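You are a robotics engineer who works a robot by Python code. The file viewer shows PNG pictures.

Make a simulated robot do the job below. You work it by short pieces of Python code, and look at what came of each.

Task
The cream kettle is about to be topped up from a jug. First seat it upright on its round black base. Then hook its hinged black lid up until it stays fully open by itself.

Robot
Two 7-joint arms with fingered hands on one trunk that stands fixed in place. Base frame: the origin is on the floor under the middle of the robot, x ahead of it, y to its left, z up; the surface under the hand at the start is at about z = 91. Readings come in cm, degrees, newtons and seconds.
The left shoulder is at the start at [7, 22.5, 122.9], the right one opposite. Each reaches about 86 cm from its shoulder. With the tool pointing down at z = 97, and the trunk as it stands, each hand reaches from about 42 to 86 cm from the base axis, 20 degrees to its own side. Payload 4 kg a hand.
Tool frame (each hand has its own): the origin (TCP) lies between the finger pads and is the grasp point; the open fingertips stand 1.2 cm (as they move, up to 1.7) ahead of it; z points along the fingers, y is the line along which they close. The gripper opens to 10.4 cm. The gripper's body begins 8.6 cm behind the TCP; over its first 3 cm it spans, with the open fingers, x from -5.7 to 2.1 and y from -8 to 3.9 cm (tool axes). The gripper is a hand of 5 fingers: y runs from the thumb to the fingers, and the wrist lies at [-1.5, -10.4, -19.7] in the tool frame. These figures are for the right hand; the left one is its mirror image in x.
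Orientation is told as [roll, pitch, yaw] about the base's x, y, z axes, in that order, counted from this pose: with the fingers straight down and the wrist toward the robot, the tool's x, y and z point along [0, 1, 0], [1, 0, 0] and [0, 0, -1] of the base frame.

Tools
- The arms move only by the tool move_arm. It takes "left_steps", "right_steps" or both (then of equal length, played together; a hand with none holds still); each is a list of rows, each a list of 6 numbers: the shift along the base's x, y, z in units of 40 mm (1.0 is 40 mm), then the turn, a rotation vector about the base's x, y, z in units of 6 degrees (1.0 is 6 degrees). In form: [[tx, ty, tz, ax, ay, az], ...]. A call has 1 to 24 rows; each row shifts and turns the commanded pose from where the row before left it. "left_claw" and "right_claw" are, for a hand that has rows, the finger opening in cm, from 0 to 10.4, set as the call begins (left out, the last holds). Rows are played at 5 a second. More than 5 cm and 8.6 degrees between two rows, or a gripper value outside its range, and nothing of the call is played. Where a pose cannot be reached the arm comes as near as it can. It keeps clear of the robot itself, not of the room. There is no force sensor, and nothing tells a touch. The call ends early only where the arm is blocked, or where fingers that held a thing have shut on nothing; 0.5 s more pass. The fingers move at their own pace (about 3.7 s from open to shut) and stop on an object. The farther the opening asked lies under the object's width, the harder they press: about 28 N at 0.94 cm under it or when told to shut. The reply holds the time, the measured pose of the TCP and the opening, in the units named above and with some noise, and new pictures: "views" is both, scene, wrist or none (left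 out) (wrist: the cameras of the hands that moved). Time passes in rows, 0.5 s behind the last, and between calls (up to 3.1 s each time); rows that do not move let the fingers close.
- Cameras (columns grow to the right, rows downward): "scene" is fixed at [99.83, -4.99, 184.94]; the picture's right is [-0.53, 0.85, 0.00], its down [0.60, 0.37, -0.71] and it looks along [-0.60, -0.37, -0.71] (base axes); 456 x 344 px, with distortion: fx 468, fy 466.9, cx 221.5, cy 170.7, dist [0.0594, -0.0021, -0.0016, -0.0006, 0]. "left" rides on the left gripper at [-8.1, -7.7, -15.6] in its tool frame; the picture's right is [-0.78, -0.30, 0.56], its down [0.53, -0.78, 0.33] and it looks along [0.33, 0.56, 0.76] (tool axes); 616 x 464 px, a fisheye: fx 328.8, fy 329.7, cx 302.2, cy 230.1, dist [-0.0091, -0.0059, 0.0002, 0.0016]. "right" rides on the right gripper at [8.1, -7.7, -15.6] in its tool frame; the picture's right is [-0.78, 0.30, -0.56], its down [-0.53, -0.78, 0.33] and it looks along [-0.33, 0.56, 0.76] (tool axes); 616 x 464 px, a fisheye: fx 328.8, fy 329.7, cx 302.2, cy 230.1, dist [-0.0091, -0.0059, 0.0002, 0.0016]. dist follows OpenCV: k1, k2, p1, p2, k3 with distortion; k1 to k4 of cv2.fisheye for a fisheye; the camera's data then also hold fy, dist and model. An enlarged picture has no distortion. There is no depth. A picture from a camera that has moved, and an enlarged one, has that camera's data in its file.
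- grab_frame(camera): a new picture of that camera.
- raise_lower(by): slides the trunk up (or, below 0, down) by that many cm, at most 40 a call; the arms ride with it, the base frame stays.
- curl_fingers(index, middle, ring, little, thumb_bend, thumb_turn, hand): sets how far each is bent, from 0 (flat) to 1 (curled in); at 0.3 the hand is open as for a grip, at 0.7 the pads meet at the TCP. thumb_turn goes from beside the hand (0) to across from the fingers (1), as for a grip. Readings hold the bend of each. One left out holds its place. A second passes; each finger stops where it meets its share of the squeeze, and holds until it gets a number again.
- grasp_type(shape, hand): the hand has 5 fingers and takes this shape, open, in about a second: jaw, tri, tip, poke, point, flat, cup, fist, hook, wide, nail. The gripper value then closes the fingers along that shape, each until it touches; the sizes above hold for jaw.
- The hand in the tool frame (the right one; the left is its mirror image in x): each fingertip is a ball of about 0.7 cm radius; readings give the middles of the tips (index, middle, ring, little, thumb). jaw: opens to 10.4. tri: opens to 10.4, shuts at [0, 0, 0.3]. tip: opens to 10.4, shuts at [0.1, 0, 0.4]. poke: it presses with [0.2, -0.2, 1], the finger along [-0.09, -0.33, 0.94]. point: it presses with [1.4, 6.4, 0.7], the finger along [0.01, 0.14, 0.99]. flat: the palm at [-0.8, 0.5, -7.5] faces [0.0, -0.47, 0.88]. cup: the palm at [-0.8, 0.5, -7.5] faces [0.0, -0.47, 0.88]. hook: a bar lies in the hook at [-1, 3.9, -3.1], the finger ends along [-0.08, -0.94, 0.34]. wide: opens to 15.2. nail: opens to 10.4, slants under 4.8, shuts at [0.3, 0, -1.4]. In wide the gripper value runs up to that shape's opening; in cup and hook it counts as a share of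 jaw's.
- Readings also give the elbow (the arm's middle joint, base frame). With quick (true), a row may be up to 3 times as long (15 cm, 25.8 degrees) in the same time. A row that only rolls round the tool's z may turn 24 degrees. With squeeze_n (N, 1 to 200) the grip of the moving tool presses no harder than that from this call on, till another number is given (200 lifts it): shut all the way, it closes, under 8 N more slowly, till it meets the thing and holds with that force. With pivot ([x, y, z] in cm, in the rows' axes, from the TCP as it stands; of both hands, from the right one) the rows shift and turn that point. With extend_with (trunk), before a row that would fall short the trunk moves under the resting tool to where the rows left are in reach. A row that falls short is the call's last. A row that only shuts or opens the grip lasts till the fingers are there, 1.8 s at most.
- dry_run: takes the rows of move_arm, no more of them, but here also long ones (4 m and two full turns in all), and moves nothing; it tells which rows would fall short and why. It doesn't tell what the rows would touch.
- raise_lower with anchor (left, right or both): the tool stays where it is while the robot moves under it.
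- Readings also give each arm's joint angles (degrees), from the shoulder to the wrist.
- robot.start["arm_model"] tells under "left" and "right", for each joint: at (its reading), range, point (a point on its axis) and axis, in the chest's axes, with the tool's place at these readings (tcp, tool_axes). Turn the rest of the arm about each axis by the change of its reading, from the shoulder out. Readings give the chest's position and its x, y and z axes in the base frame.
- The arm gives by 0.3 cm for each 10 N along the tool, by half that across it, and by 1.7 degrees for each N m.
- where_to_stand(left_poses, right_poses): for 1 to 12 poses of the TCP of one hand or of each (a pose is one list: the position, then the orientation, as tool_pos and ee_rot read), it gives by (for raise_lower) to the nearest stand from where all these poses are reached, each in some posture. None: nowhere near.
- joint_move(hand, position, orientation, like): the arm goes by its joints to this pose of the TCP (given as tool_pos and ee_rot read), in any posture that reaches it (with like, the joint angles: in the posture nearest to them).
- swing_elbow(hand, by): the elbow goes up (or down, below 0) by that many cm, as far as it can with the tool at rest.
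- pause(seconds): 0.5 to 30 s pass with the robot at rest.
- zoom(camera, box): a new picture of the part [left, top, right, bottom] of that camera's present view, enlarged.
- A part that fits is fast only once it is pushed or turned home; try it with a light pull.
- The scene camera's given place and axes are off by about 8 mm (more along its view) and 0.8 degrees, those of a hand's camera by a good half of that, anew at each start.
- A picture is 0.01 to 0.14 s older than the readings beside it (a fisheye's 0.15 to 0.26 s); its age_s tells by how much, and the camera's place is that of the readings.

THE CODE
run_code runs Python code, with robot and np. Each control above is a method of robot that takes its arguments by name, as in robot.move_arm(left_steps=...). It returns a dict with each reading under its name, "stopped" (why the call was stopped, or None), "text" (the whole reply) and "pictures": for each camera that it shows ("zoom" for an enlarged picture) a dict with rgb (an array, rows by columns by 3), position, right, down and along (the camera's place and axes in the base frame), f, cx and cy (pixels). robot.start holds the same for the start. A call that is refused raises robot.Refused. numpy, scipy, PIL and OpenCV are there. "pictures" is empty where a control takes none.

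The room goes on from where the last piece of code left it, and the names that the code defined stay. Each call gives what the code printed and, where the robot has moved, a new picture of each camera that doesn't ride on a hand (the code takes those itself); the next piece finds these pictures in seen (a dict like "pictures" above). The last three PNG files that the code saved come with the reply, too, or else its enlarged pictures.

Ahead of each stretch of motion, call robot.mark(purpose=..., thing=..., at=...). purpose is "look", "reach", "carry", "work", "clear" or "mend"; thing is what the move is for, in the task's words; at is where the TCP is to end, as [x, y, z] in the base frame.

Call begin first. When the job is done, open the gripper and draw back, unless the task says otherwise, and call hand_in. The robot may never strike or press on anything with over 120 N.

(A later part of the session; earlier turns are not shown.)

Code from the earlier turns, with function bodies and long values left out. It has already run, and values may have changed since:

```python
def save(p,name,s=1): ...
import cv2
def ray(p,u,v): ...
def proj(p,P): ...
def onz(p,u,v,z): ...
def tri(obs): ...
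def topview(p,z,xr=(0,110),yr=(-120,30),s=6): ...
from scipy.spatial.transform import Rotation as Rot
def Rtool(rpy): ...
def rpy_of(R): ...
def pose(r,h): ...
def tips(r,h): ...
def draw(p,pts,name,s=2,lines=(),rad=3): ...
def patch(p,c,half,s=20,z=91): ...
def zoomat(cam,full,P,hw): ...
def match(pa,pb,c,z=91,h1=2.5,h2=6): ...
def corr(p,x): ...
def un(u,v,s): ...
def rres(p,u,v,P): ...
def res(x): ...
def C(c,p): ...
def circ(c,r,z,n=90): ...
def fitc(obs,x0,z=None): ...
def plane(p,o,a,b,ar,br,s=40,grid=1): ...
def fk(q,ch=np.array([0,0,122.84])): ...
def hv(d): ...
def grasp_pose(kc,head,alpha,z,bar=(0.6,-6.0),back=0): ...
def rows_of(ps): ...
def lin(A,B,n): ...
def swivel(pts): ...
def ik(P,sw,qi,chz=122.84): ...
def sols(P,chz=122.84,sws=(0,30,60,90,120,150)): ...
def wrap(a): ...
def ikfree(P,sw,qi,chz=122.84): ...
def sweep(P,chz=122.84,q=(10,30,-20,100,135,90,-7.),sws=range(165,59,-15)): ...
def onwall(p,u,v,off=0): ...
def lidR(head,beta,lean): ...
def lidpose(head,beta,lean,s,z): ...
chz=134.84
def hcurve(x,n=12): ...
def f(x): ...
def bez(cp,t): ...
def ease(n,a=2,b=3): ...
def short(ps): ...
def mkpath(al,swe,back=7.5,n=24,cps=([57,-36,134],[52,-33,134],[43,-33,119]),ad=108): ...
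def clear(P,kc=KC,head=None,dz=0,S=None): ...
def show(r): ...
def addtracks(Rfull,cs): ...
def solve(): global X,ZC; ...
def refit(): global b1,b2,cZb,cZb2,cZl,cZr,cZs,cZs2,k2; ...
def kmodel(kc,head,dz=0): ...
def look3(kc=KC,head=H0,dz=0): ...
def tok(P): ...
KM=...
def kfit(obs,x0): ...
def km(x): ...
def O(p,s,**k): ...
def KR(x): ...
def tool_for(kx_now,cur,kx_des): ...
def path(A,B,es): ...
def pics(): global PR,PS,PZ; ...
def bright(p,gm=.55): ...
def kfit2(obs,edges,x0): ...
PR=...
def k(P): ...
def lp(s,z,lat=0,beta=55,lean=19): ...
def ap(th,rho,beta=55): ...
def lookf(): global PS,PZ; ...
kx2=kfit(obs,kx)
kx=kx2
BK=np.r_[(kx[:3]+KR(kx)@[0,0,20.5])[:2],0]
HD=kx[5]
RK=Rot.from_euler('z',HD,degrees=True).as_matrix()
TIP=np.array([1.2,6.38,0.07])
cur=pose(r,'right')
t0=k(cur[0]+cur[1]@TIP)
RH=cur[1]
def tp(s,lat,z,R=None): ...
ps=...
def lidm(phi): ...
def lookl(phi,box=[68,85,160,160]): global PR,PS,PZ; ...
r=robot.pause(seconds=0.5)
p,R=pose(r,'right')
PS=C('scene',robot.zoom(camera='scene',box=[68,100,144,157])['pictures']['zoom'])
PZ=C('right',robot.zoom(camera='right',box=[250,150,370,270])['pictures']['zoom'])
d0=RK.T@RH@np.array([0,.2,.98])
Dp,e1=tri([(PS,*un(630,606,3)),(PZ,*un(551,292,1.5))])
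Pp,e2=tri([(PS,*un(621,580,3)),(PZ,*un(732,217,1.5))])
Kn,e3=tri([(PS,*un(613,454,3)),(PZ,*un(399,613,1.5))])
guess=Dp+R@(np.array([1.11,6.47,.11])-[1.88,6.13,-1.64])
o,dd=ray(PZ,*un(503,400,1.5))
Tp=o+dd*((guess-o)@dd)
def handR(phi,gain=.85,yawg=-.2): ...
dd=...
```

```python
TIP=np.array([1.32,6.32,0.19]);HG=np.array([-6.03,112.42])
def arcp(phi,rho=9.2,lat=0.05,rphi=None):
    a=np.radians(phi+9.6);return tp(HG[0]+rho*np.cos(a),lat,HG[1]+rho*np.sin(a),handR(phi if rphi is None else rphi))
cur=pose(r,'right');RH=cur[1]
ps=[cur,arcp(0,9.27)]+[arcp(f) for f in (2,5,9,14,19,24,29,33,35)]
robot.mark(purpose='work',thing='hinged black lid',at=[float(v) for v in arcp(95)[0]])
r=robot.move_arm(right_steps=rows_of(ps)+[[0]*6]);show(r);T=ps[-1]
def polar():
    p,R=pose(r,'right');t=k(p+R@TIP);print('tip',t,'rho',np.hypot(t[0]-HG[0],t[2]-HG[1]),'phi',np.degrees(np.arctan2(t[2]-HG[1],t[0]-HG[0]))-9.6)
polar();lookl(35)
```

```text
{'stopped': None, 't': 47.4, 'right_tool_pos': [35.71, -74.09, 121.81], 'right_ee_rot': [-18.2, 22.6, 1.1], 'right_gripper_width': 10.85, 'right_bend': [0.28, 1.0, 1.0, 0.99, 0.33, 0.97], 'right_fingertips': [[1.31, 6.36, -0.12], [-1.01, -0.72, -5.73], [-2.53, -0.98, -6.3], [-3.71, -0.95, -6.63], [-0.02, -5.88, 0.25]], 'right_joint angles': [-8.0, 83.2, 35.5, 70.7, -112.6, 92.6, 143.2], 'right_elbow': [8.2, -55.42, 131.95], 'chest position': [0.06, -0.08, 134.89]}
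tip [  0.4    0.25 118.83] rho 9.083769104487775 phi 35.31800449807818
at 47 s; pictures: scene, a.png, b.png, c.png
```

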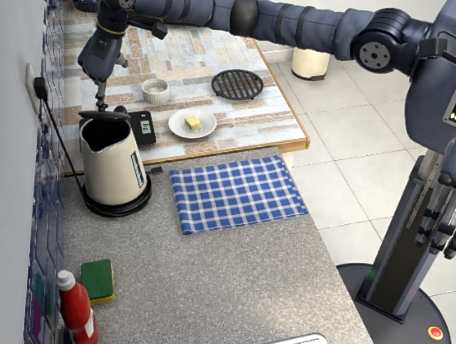

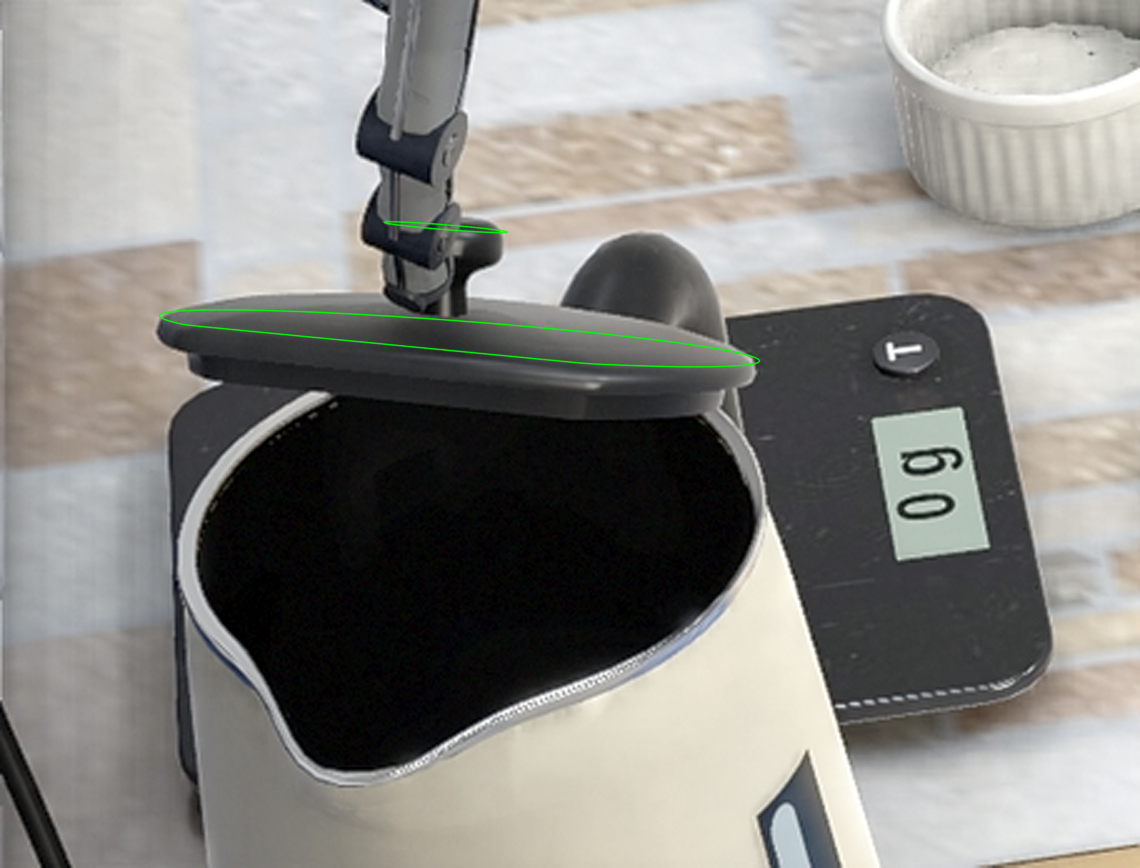

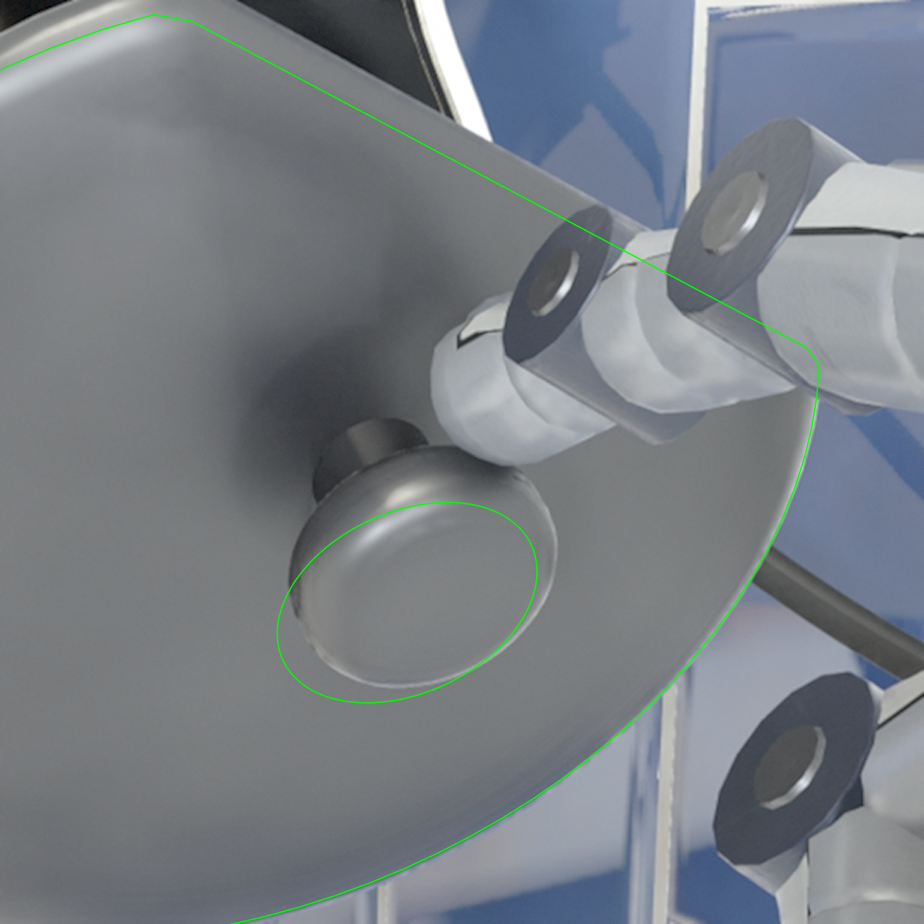

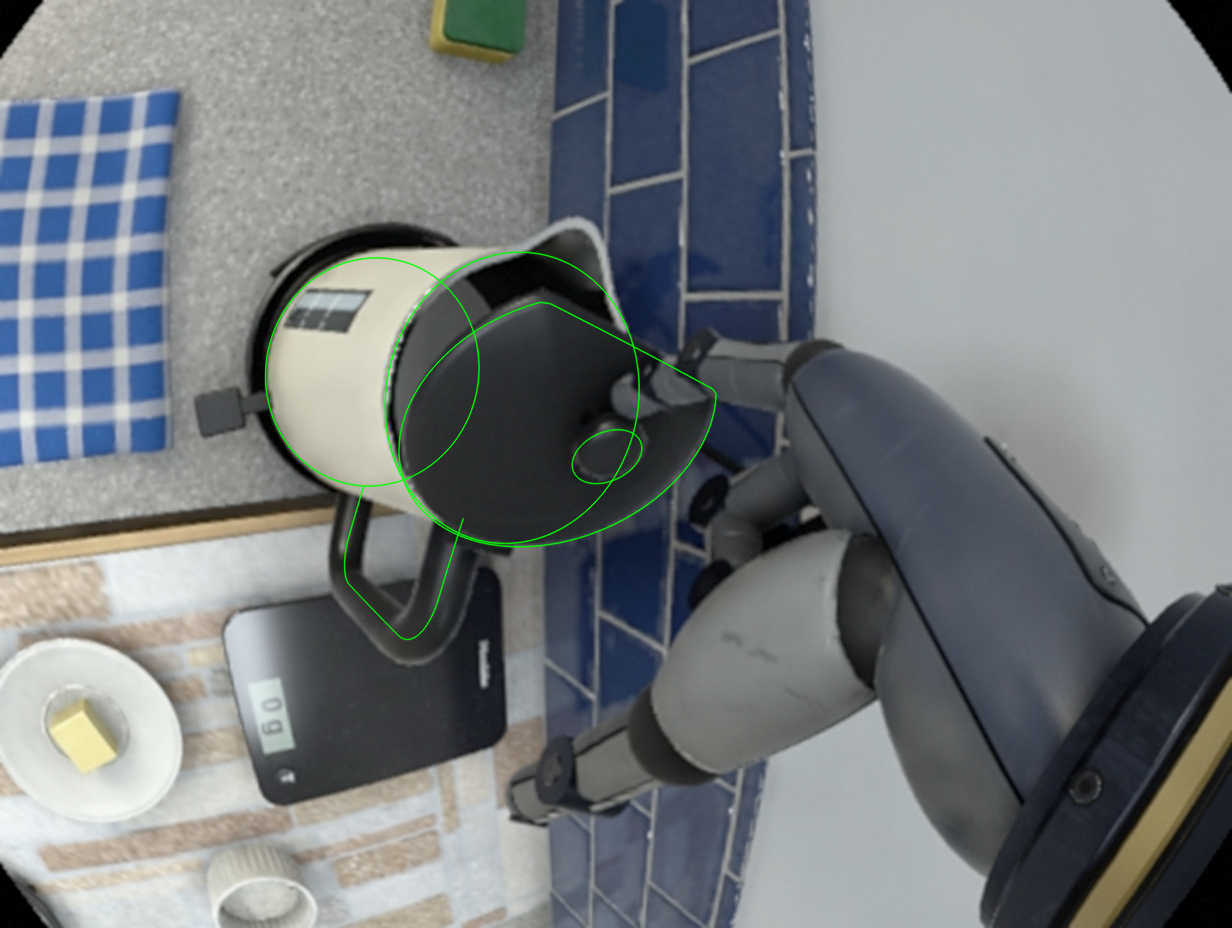

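```python
ps=[T]+[arcp(f) for f in (37,41,46,51,56,61,66,70,73,75)]
robot.mark(purpose='work',thing='hinged black lid',at=[float(v) for v in arcp(95)[0]])
r=robot.move_arm(right_steps=rows_of(ps));show(r);T=ps[-1]
polar();lookl(75,[62,72,178,160])
```

```text
{'stopped': None, 't': 49.7, 'right_tool_pos': [29.81, -75.78, 120.77], 'right_ee_rot': [-9.5, -10.1, -6.3], 'right_gripper_width': 10.84, 'right_bend': [0.29, 1.0, 1.0, 0.99, 0.33, 0.97], 'right_fingertips': [[1.47, 6.31, 0.03], [-1.01, -0.72, -5.73], [-2.53, -0.98, -6.3], [-3.71, -0.95, -6.63], [-0.02, -5.88, 0.25]], 'right_joint angles': [-5.5, 56.8, 73.9, 81.7, -121.5, 94.7, 136.1], 'right_elbow': [6.01, -50.96, 118.53], 'chest position': [0.03, -0.08, 134.84]}
tip [ -5.23   0.1  121.48] rho 9.094591044917108 phi 75.35376490537811
at 50 s; pictures: scene, a.png, b.png, c.png
```

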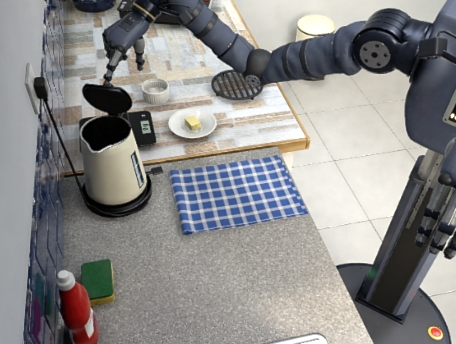

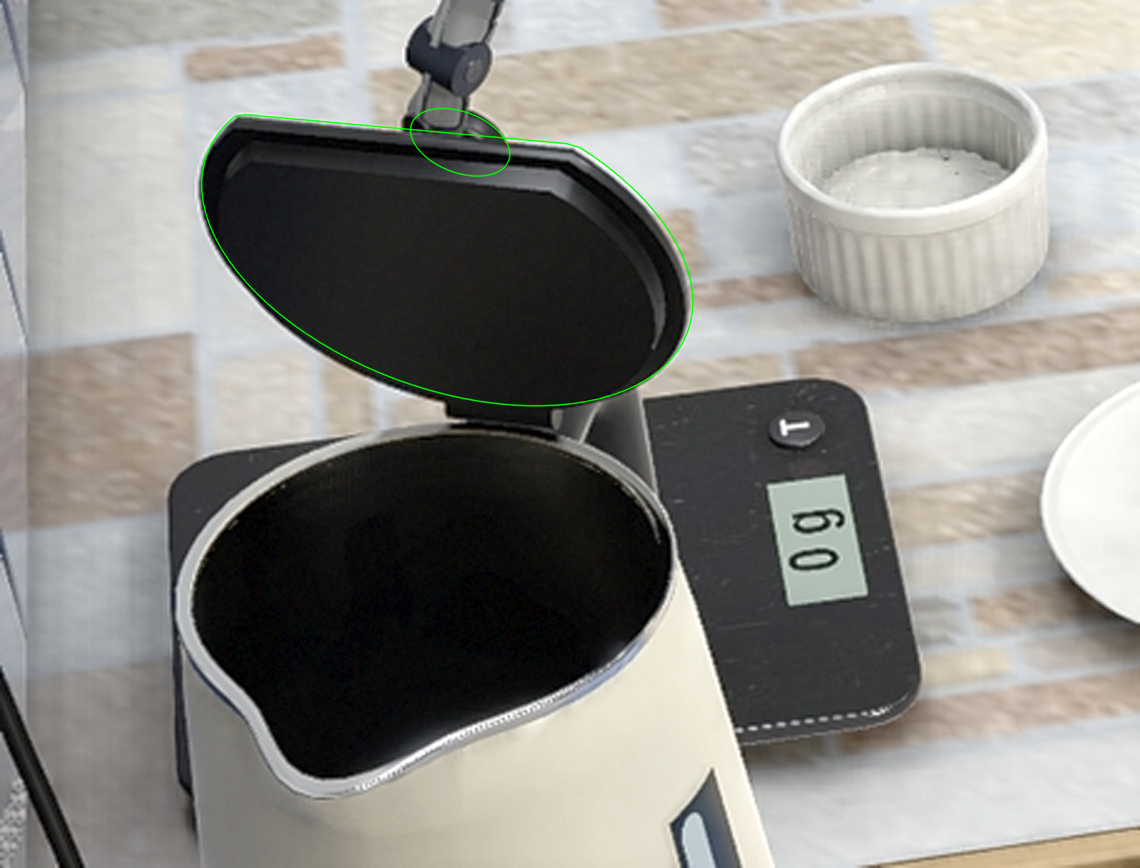

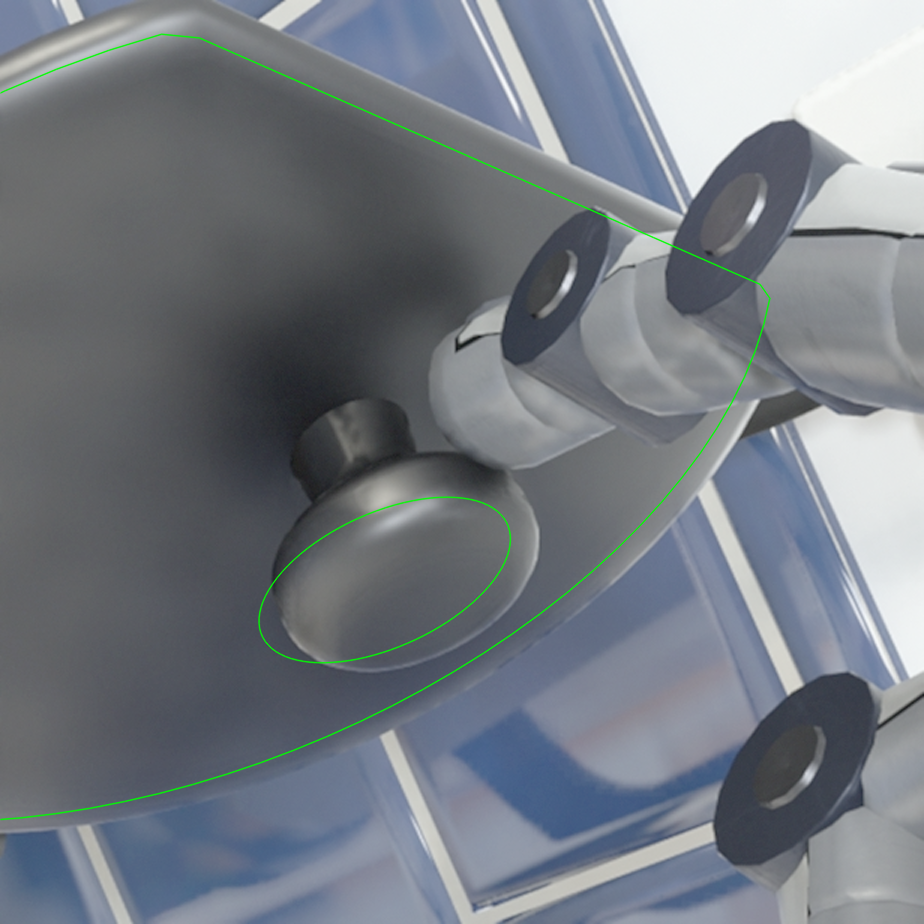

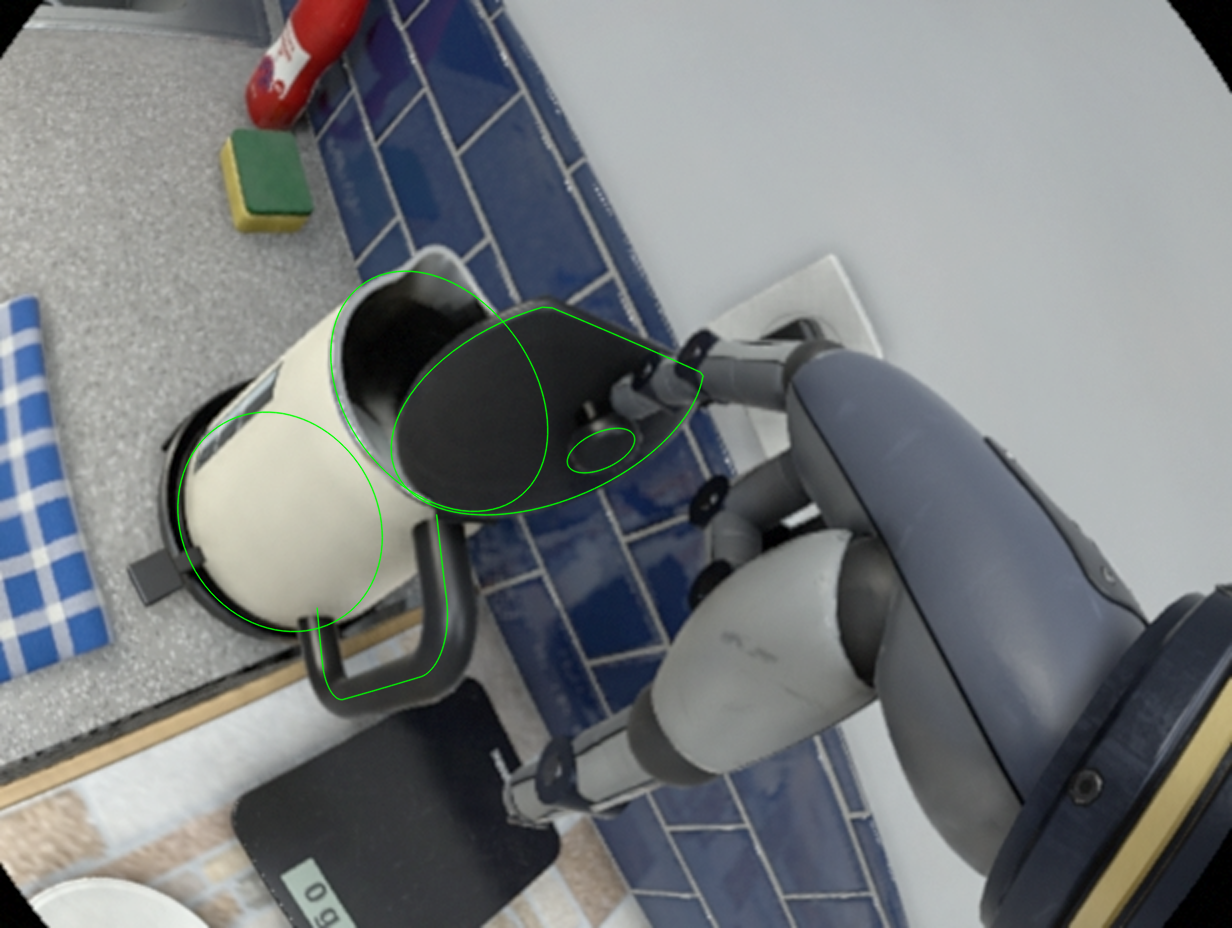

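```python
REF=cv2.cvtColor(np.asarray(PS['rgb']).astype(np.uint8),cv2.COLOR_RGB2GRAY)[255:330,70:230].copy()
def kshift():
    g_=cv2.cvtColor(np.asarray(PS['rgb']).astype(np.uint8),cv2.COLOR_RGB2GRAY)
    m=cv2.matchTemplate(g_,REF,cv2.TM_CCOEFF_NORMED);_,mx,_,loc=cv2.minMaxLoc(m);return loc[0]-70,loc[1]-255,round(mx,2)
ps=[T]+[arcp(f) for f in (77,81,85,88,90,91)]
robot.mark(purpose='work',thing='hinged black lid',at=[float(v) for v in arcp(100)[0]])
r=robot.move_arm(right_steps=rows_of(ps));show(r);T=ps[-1]
polar();lookl(91,[62,72,178,160]);print(kshift())
```

```text
{'stopped': None, 't': 51.2, 'right_tool_pos': [27.84, -76.52, 119.37], 'right_ee_rot': [-5.2, -23.4, -10.5], 'right_gripper_width': 10.89, 'right_bend': [0.28, 1.0, 1.0, 0.99, 0.33, 0.97], 'right_fingertips': [[1.38, 6.38, -0.1], [-1.01, -0.72, -5.73], [-2.53, -0.98, -6.3], [-3.71, -0.95, -6.63], [-0.02, -5.88, 0.25]], 'right_joint angles': [-3.2, 48.6, 83.4, 83.1, -118.1, 91.3, 132.0], 'right_elbow': [6.16, -48.52, 114.47], 'chest position': [0.05, -0.07, 134.84]}
tip [ -7.79   0.01 121.6 ] rho 9.343596787850249 phi 91.25134434174626
(0, 0, 1.0)
at 51 s; pictures: scene, a.png, b.png, c.png
```

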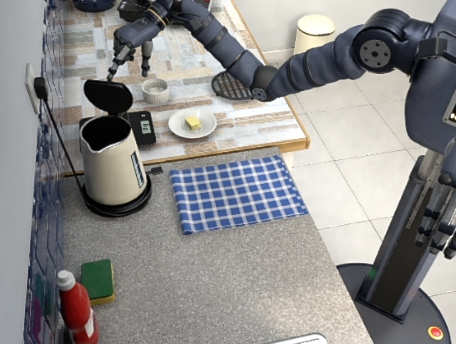

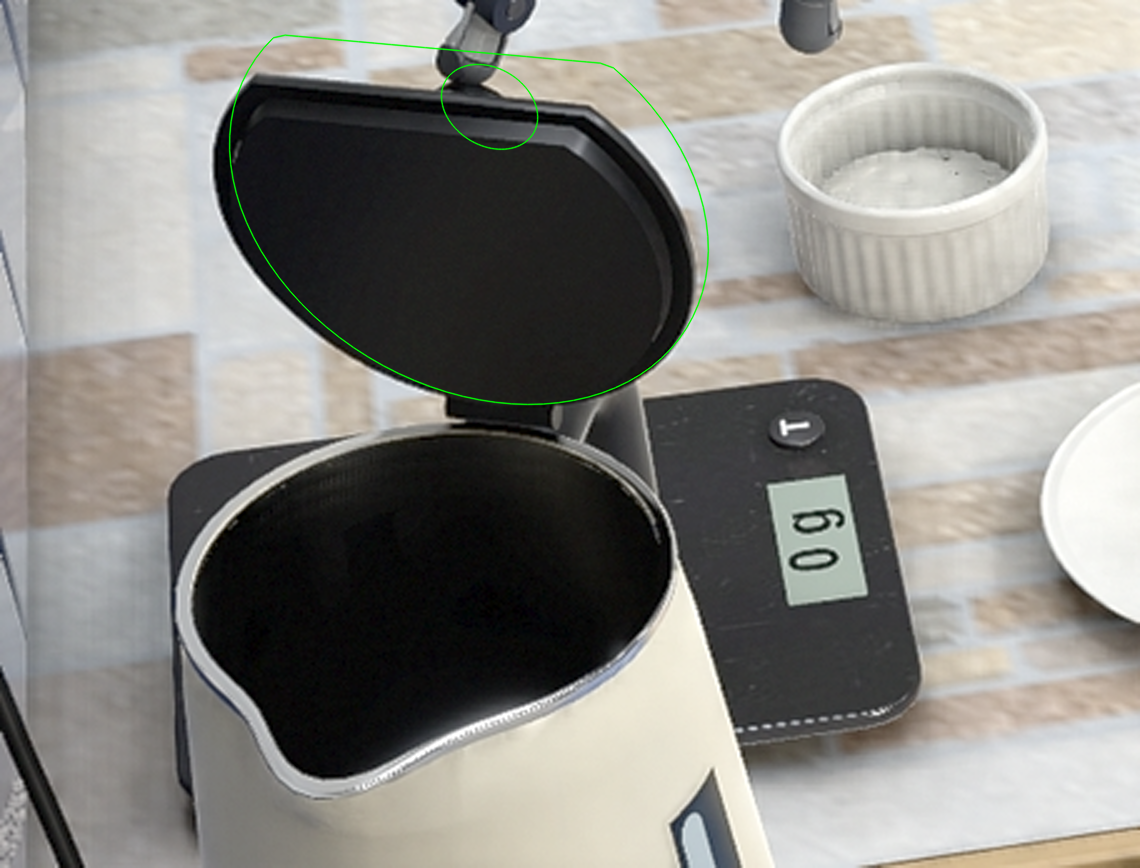

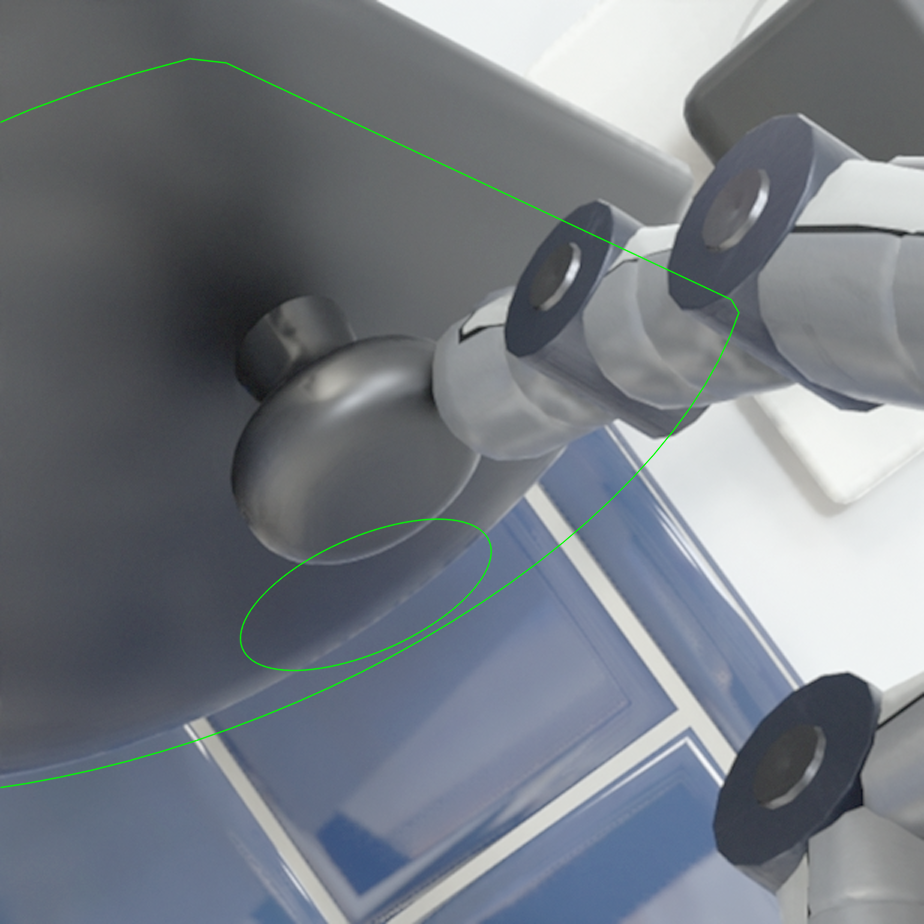

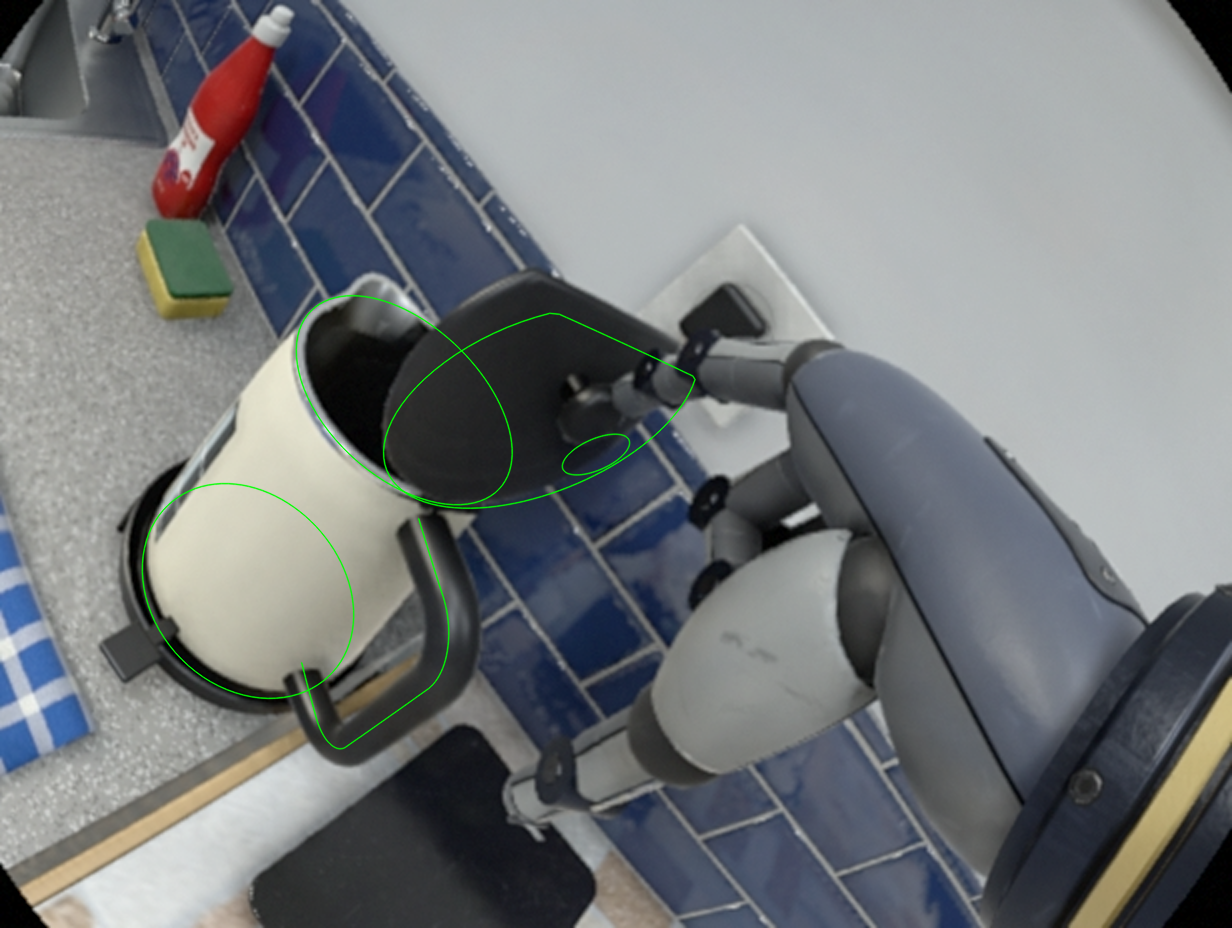

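```python
r=robot.pause(seconds=1);polar();print(r['right_fingertips'][0])
lookl(82,[62,72,178,160]);print(kshift())
PZ2=C('right',robot.zoom(camera='right',box=[170,215,260,300])['pictures']['zoom']);draw(bright(PZ2),[],'c.png',1.5)
```

```text
tip [ -7.81   0.03 121.58] rho 9.328393032291158 phi 91.41546662132177
[1.38, 6.38, -0.1]
(0, 0, 1.0)
at 52 s; pictures: scene, a.png, b.png, c.png
```

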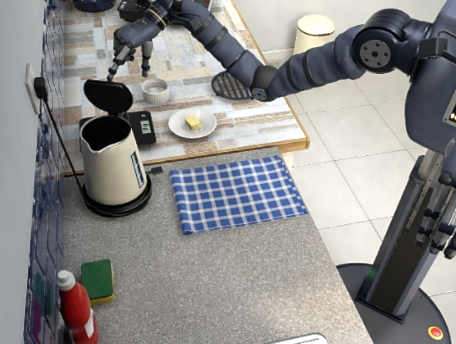

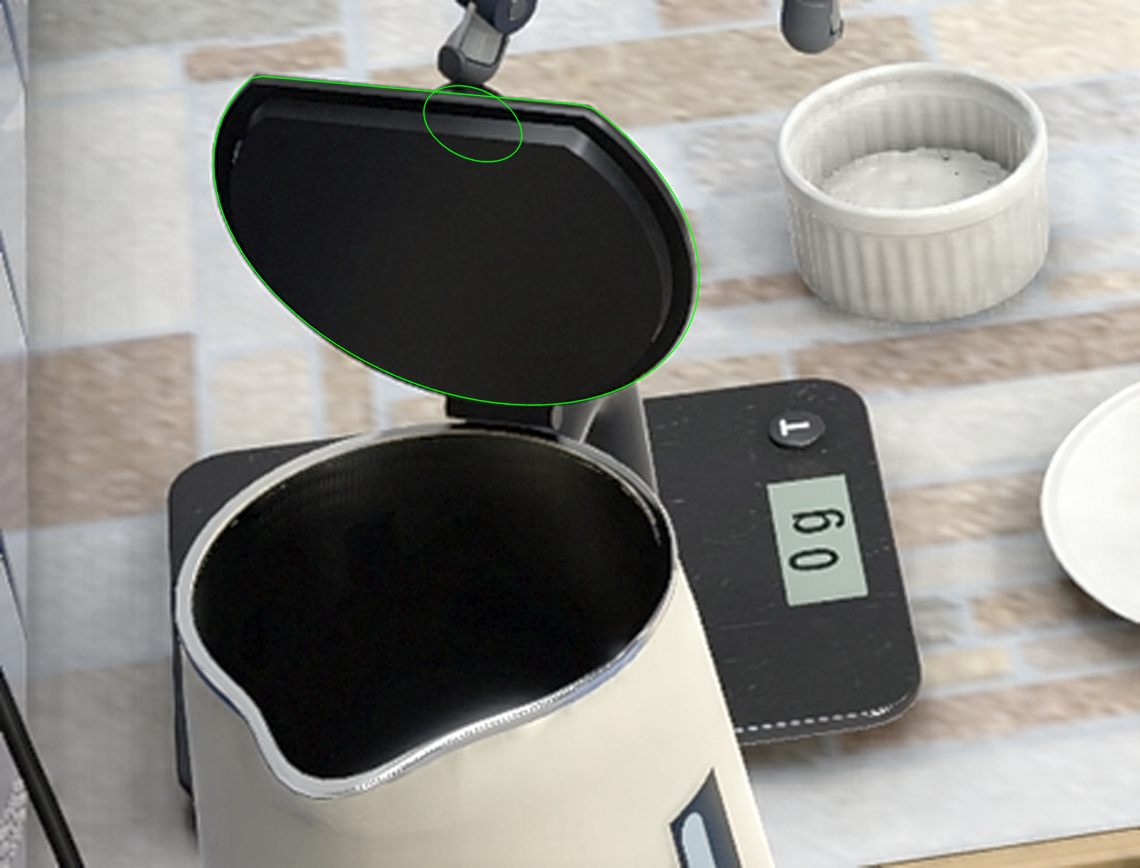

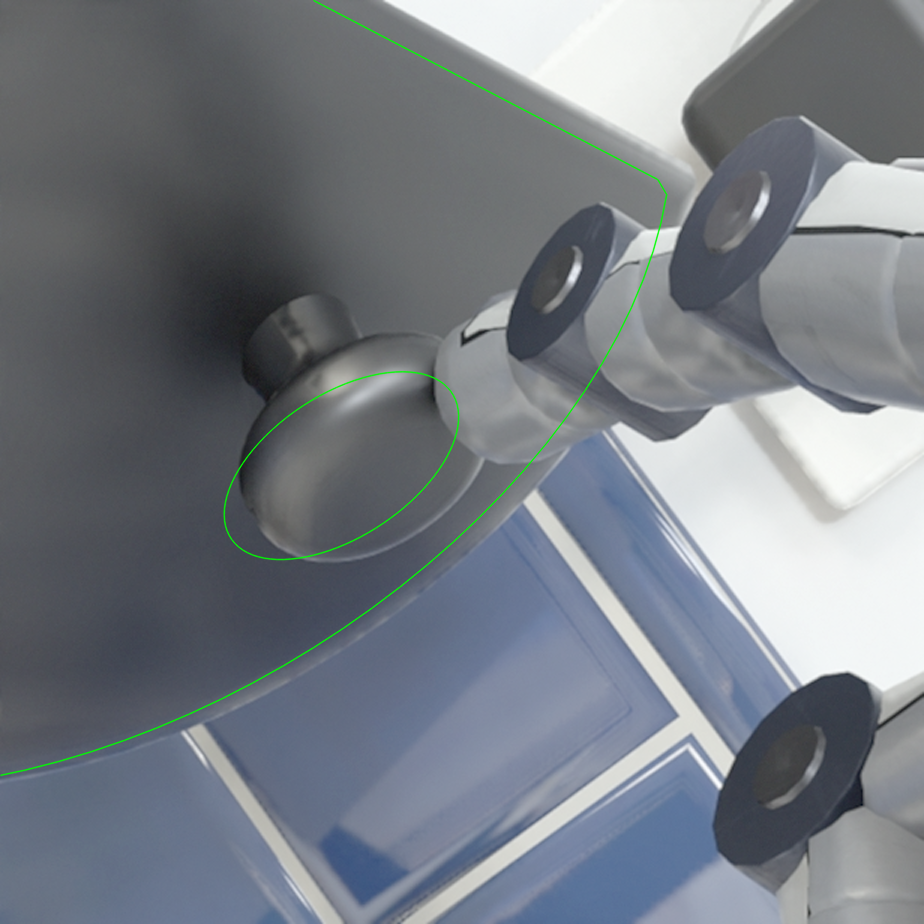

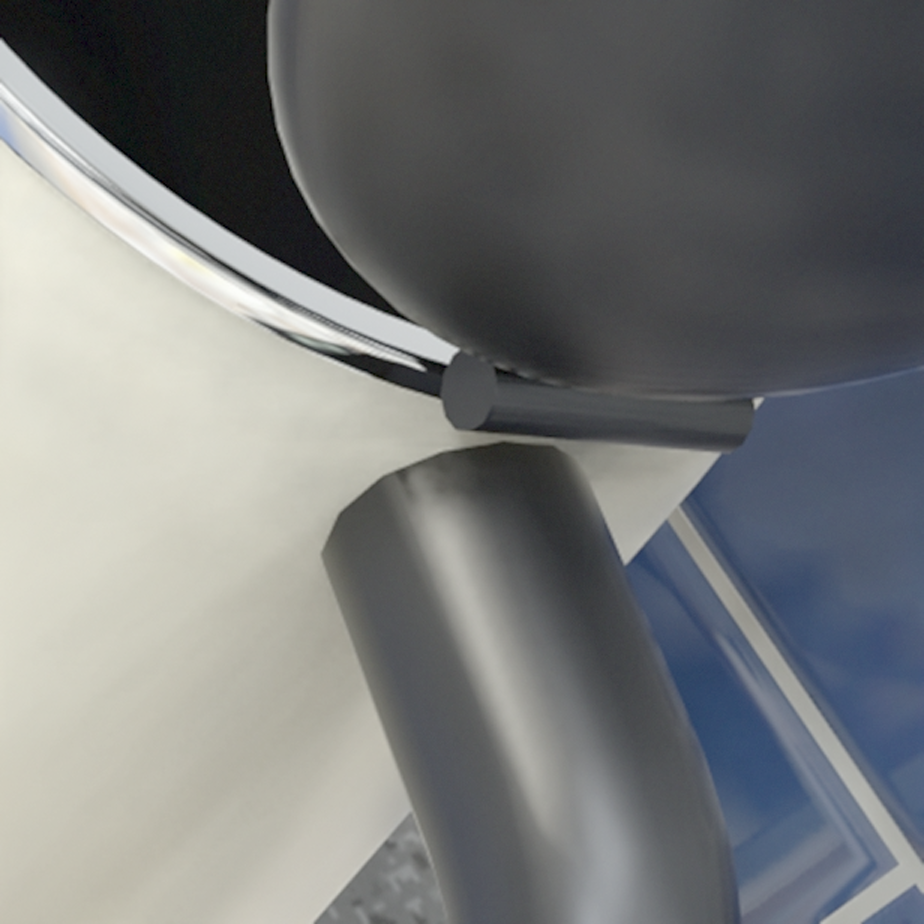

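```python
cur=pose(r,'right')
wp=[(-7.95,122.3,89),(-7.7,123.4,83),(-6.7,124.2,76),(-5.3,124.5,69),(-3.9,124.4,62),(-2.8,123.9,57),(-2.2,123.0,55),(-2.1,122.2,55),(-2.3,121.7,55)]
ps=[cur]+[tp(s,0.05,z,handR(a)) for s,z,a in wp]
s_=short(ps);print(s_)
if s_.startswith('every'):
    robot.mark(purpose='work',thing='hinged black lid',at=[float(v) for v in ps[-1][0]])
    r=robot.move_arm(right_steps=rows_of(ps));show(r);T=ps[-1]
    polar();lookl(82,[62,72,178,160]);print(kshift())
```

```text
every row is in reach
{'stopped': None, 't': 54.5, 'right_tool_pos': [32.53, -74.89, 122.85], 'right_ee_rot': [-13.9, 6.4, -1.9], 'right_gripper_width': 10.79, 'right_bend': [0.29, 1.0, 1.0, 0.99, 0.33, 0.97], 'right_fingertips': [[1.42, 6.34, 0.02], [-1.01, -0.72, -5.73], [-2.53, -0.98, -6.3], [-3.71, -0.95, -6.63], [-0.02, -5.88, 0.25]], 'right_joint angles': [-9.4, 69.8, 60.1, 76.9, -119.8, 96.7, 140.3], 'right_elbow': [6.25, -54.15, 124.9], 'chest position': [0.04, -0.08, 134.84]}
tip [ -2.32   0.28 121.65] rho 9.94549868834781 phi 58.4893539555954
(0, 0, 1.0)
at 54 s; pictures: scene, a.png, b.png, c.png
```

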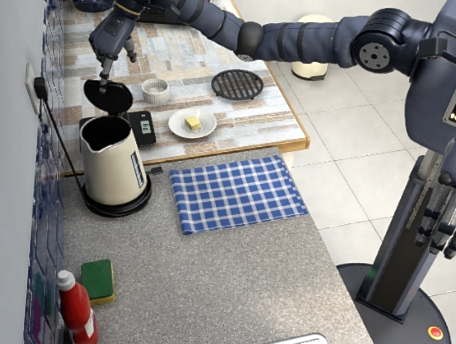

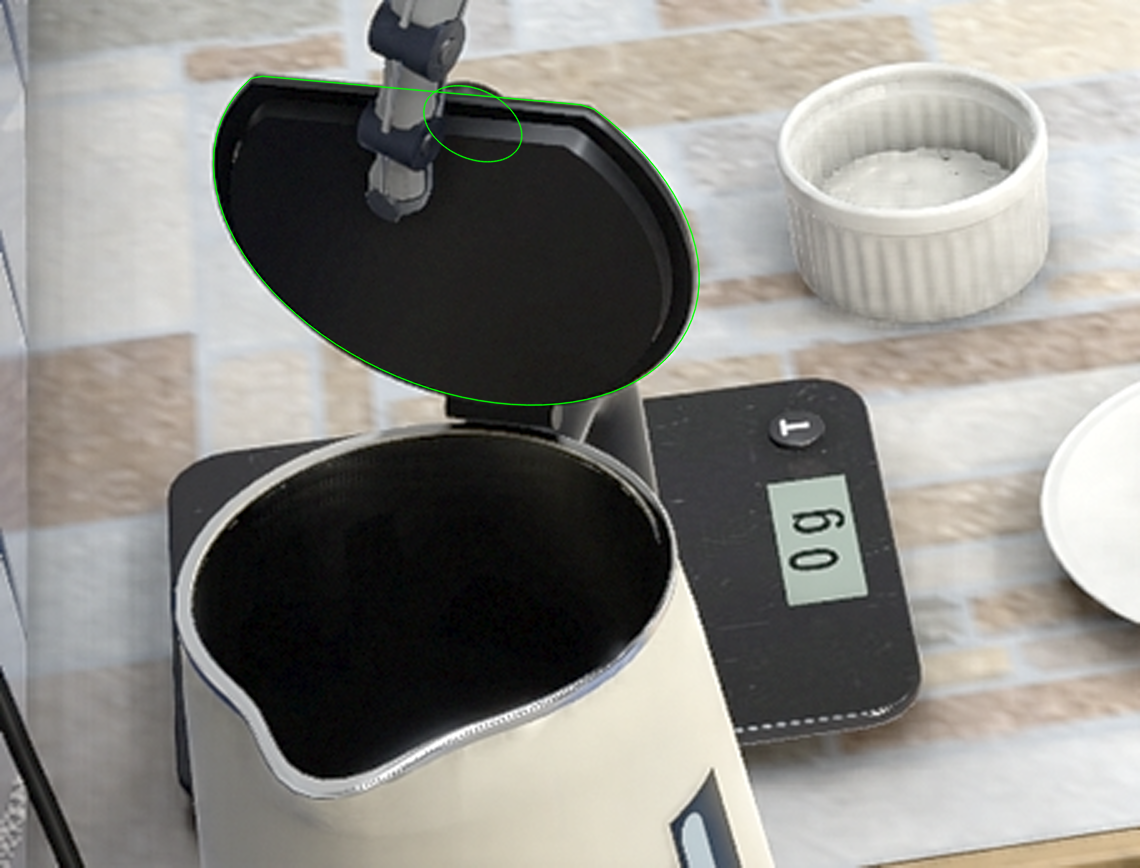

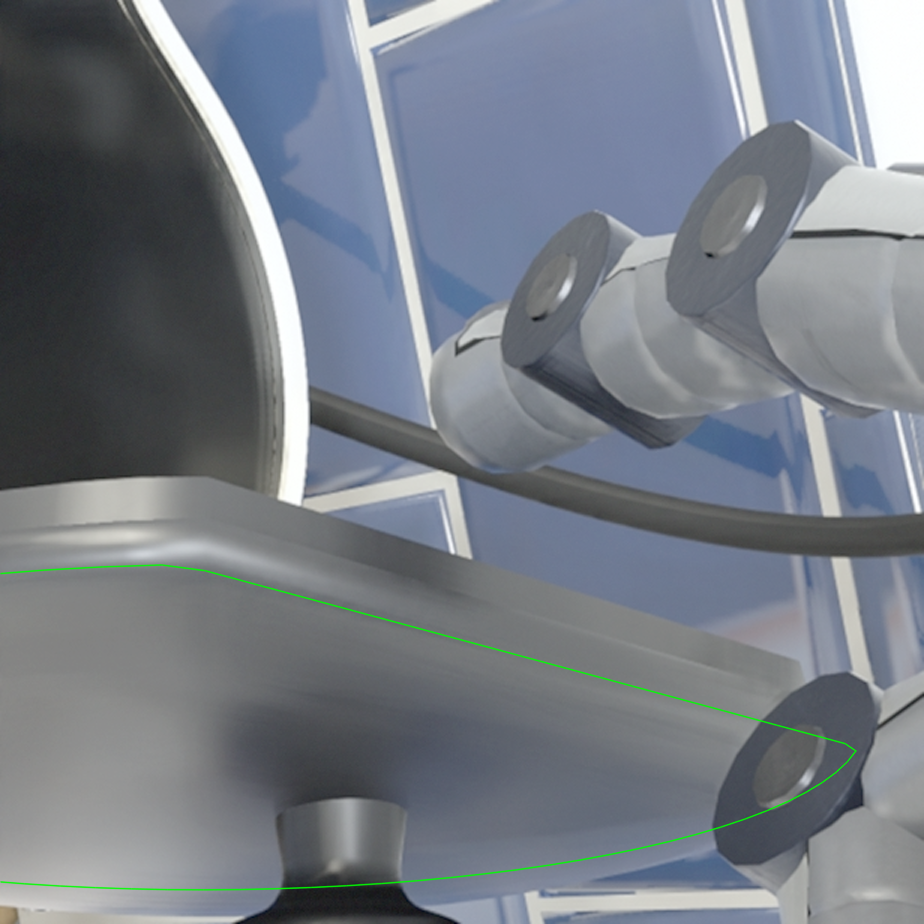

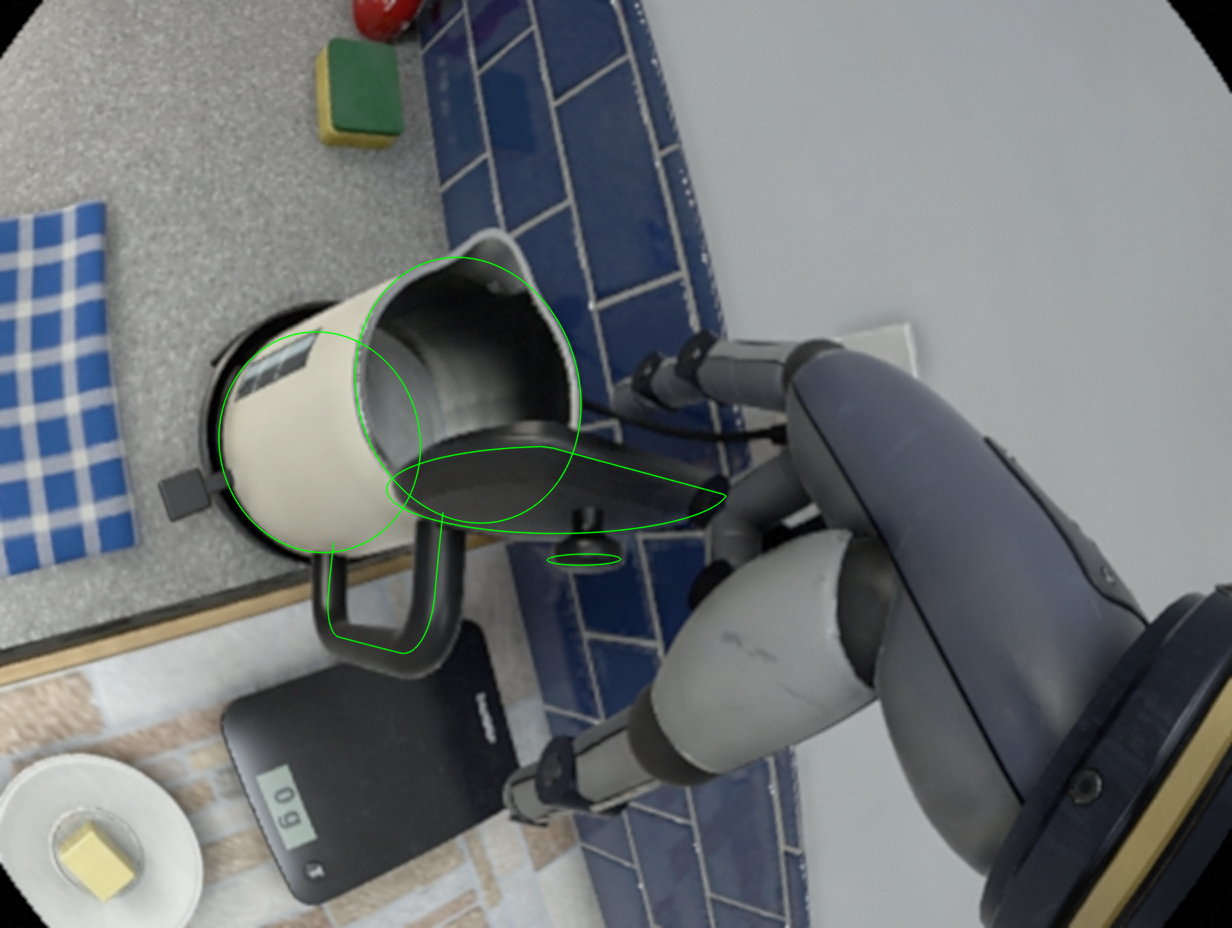

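```python
ps=[T]+[tp(s,0.05,z,handR(55)) for s,z in [(-2.8,121.7),(-3.3,121.75),(-3.7,121.8),(-4.0,121.8),(-4.25,121.8)]]
robot.mark(purpose='work',thing='hinged black lid',at=[float(v) for v in ps[-1][0]])
r=robot.move_arm(right_steps=rows_of(ps));show(r);T=ps[-1]
polar();lookl(82,[62,72,178,160]);print(kshift())
```

```text
{'stopped': None, 't': 56.0, 'right_tool_pos': [30.94, -75.77, 122.99], 'right_ee_rot': [-13.9, 6.4, -1.9], 'right_gripper_width': 11.09, 'right_bend': [0.27, 1.0, 1.0, 0.99, 0.33, 0.97], 'right_fingertips': [[1.49, 6.56, -0.03], [-1.01, -0.72, -5.73], [-2.53, -0.98, -6.3], [-3.71, -0.95, -6.63], [-0.02, -5.88, 0.25]], 'right_joint angles': [-10.0, 68.9, 63.6, 76.3, -121.0, 98.4, 137.6], 'right_elbow': [6.12, -53.95, 124.46], 'chest position': [0.09, -0.05, 134.84]}
tip [ -4.13   0.12 121.79] rho 9.558068187070575 phi 68.92762494884312
(1, -4, 0.99)
at 56 s; pictures: scene, a.png, b.png, c.png
```

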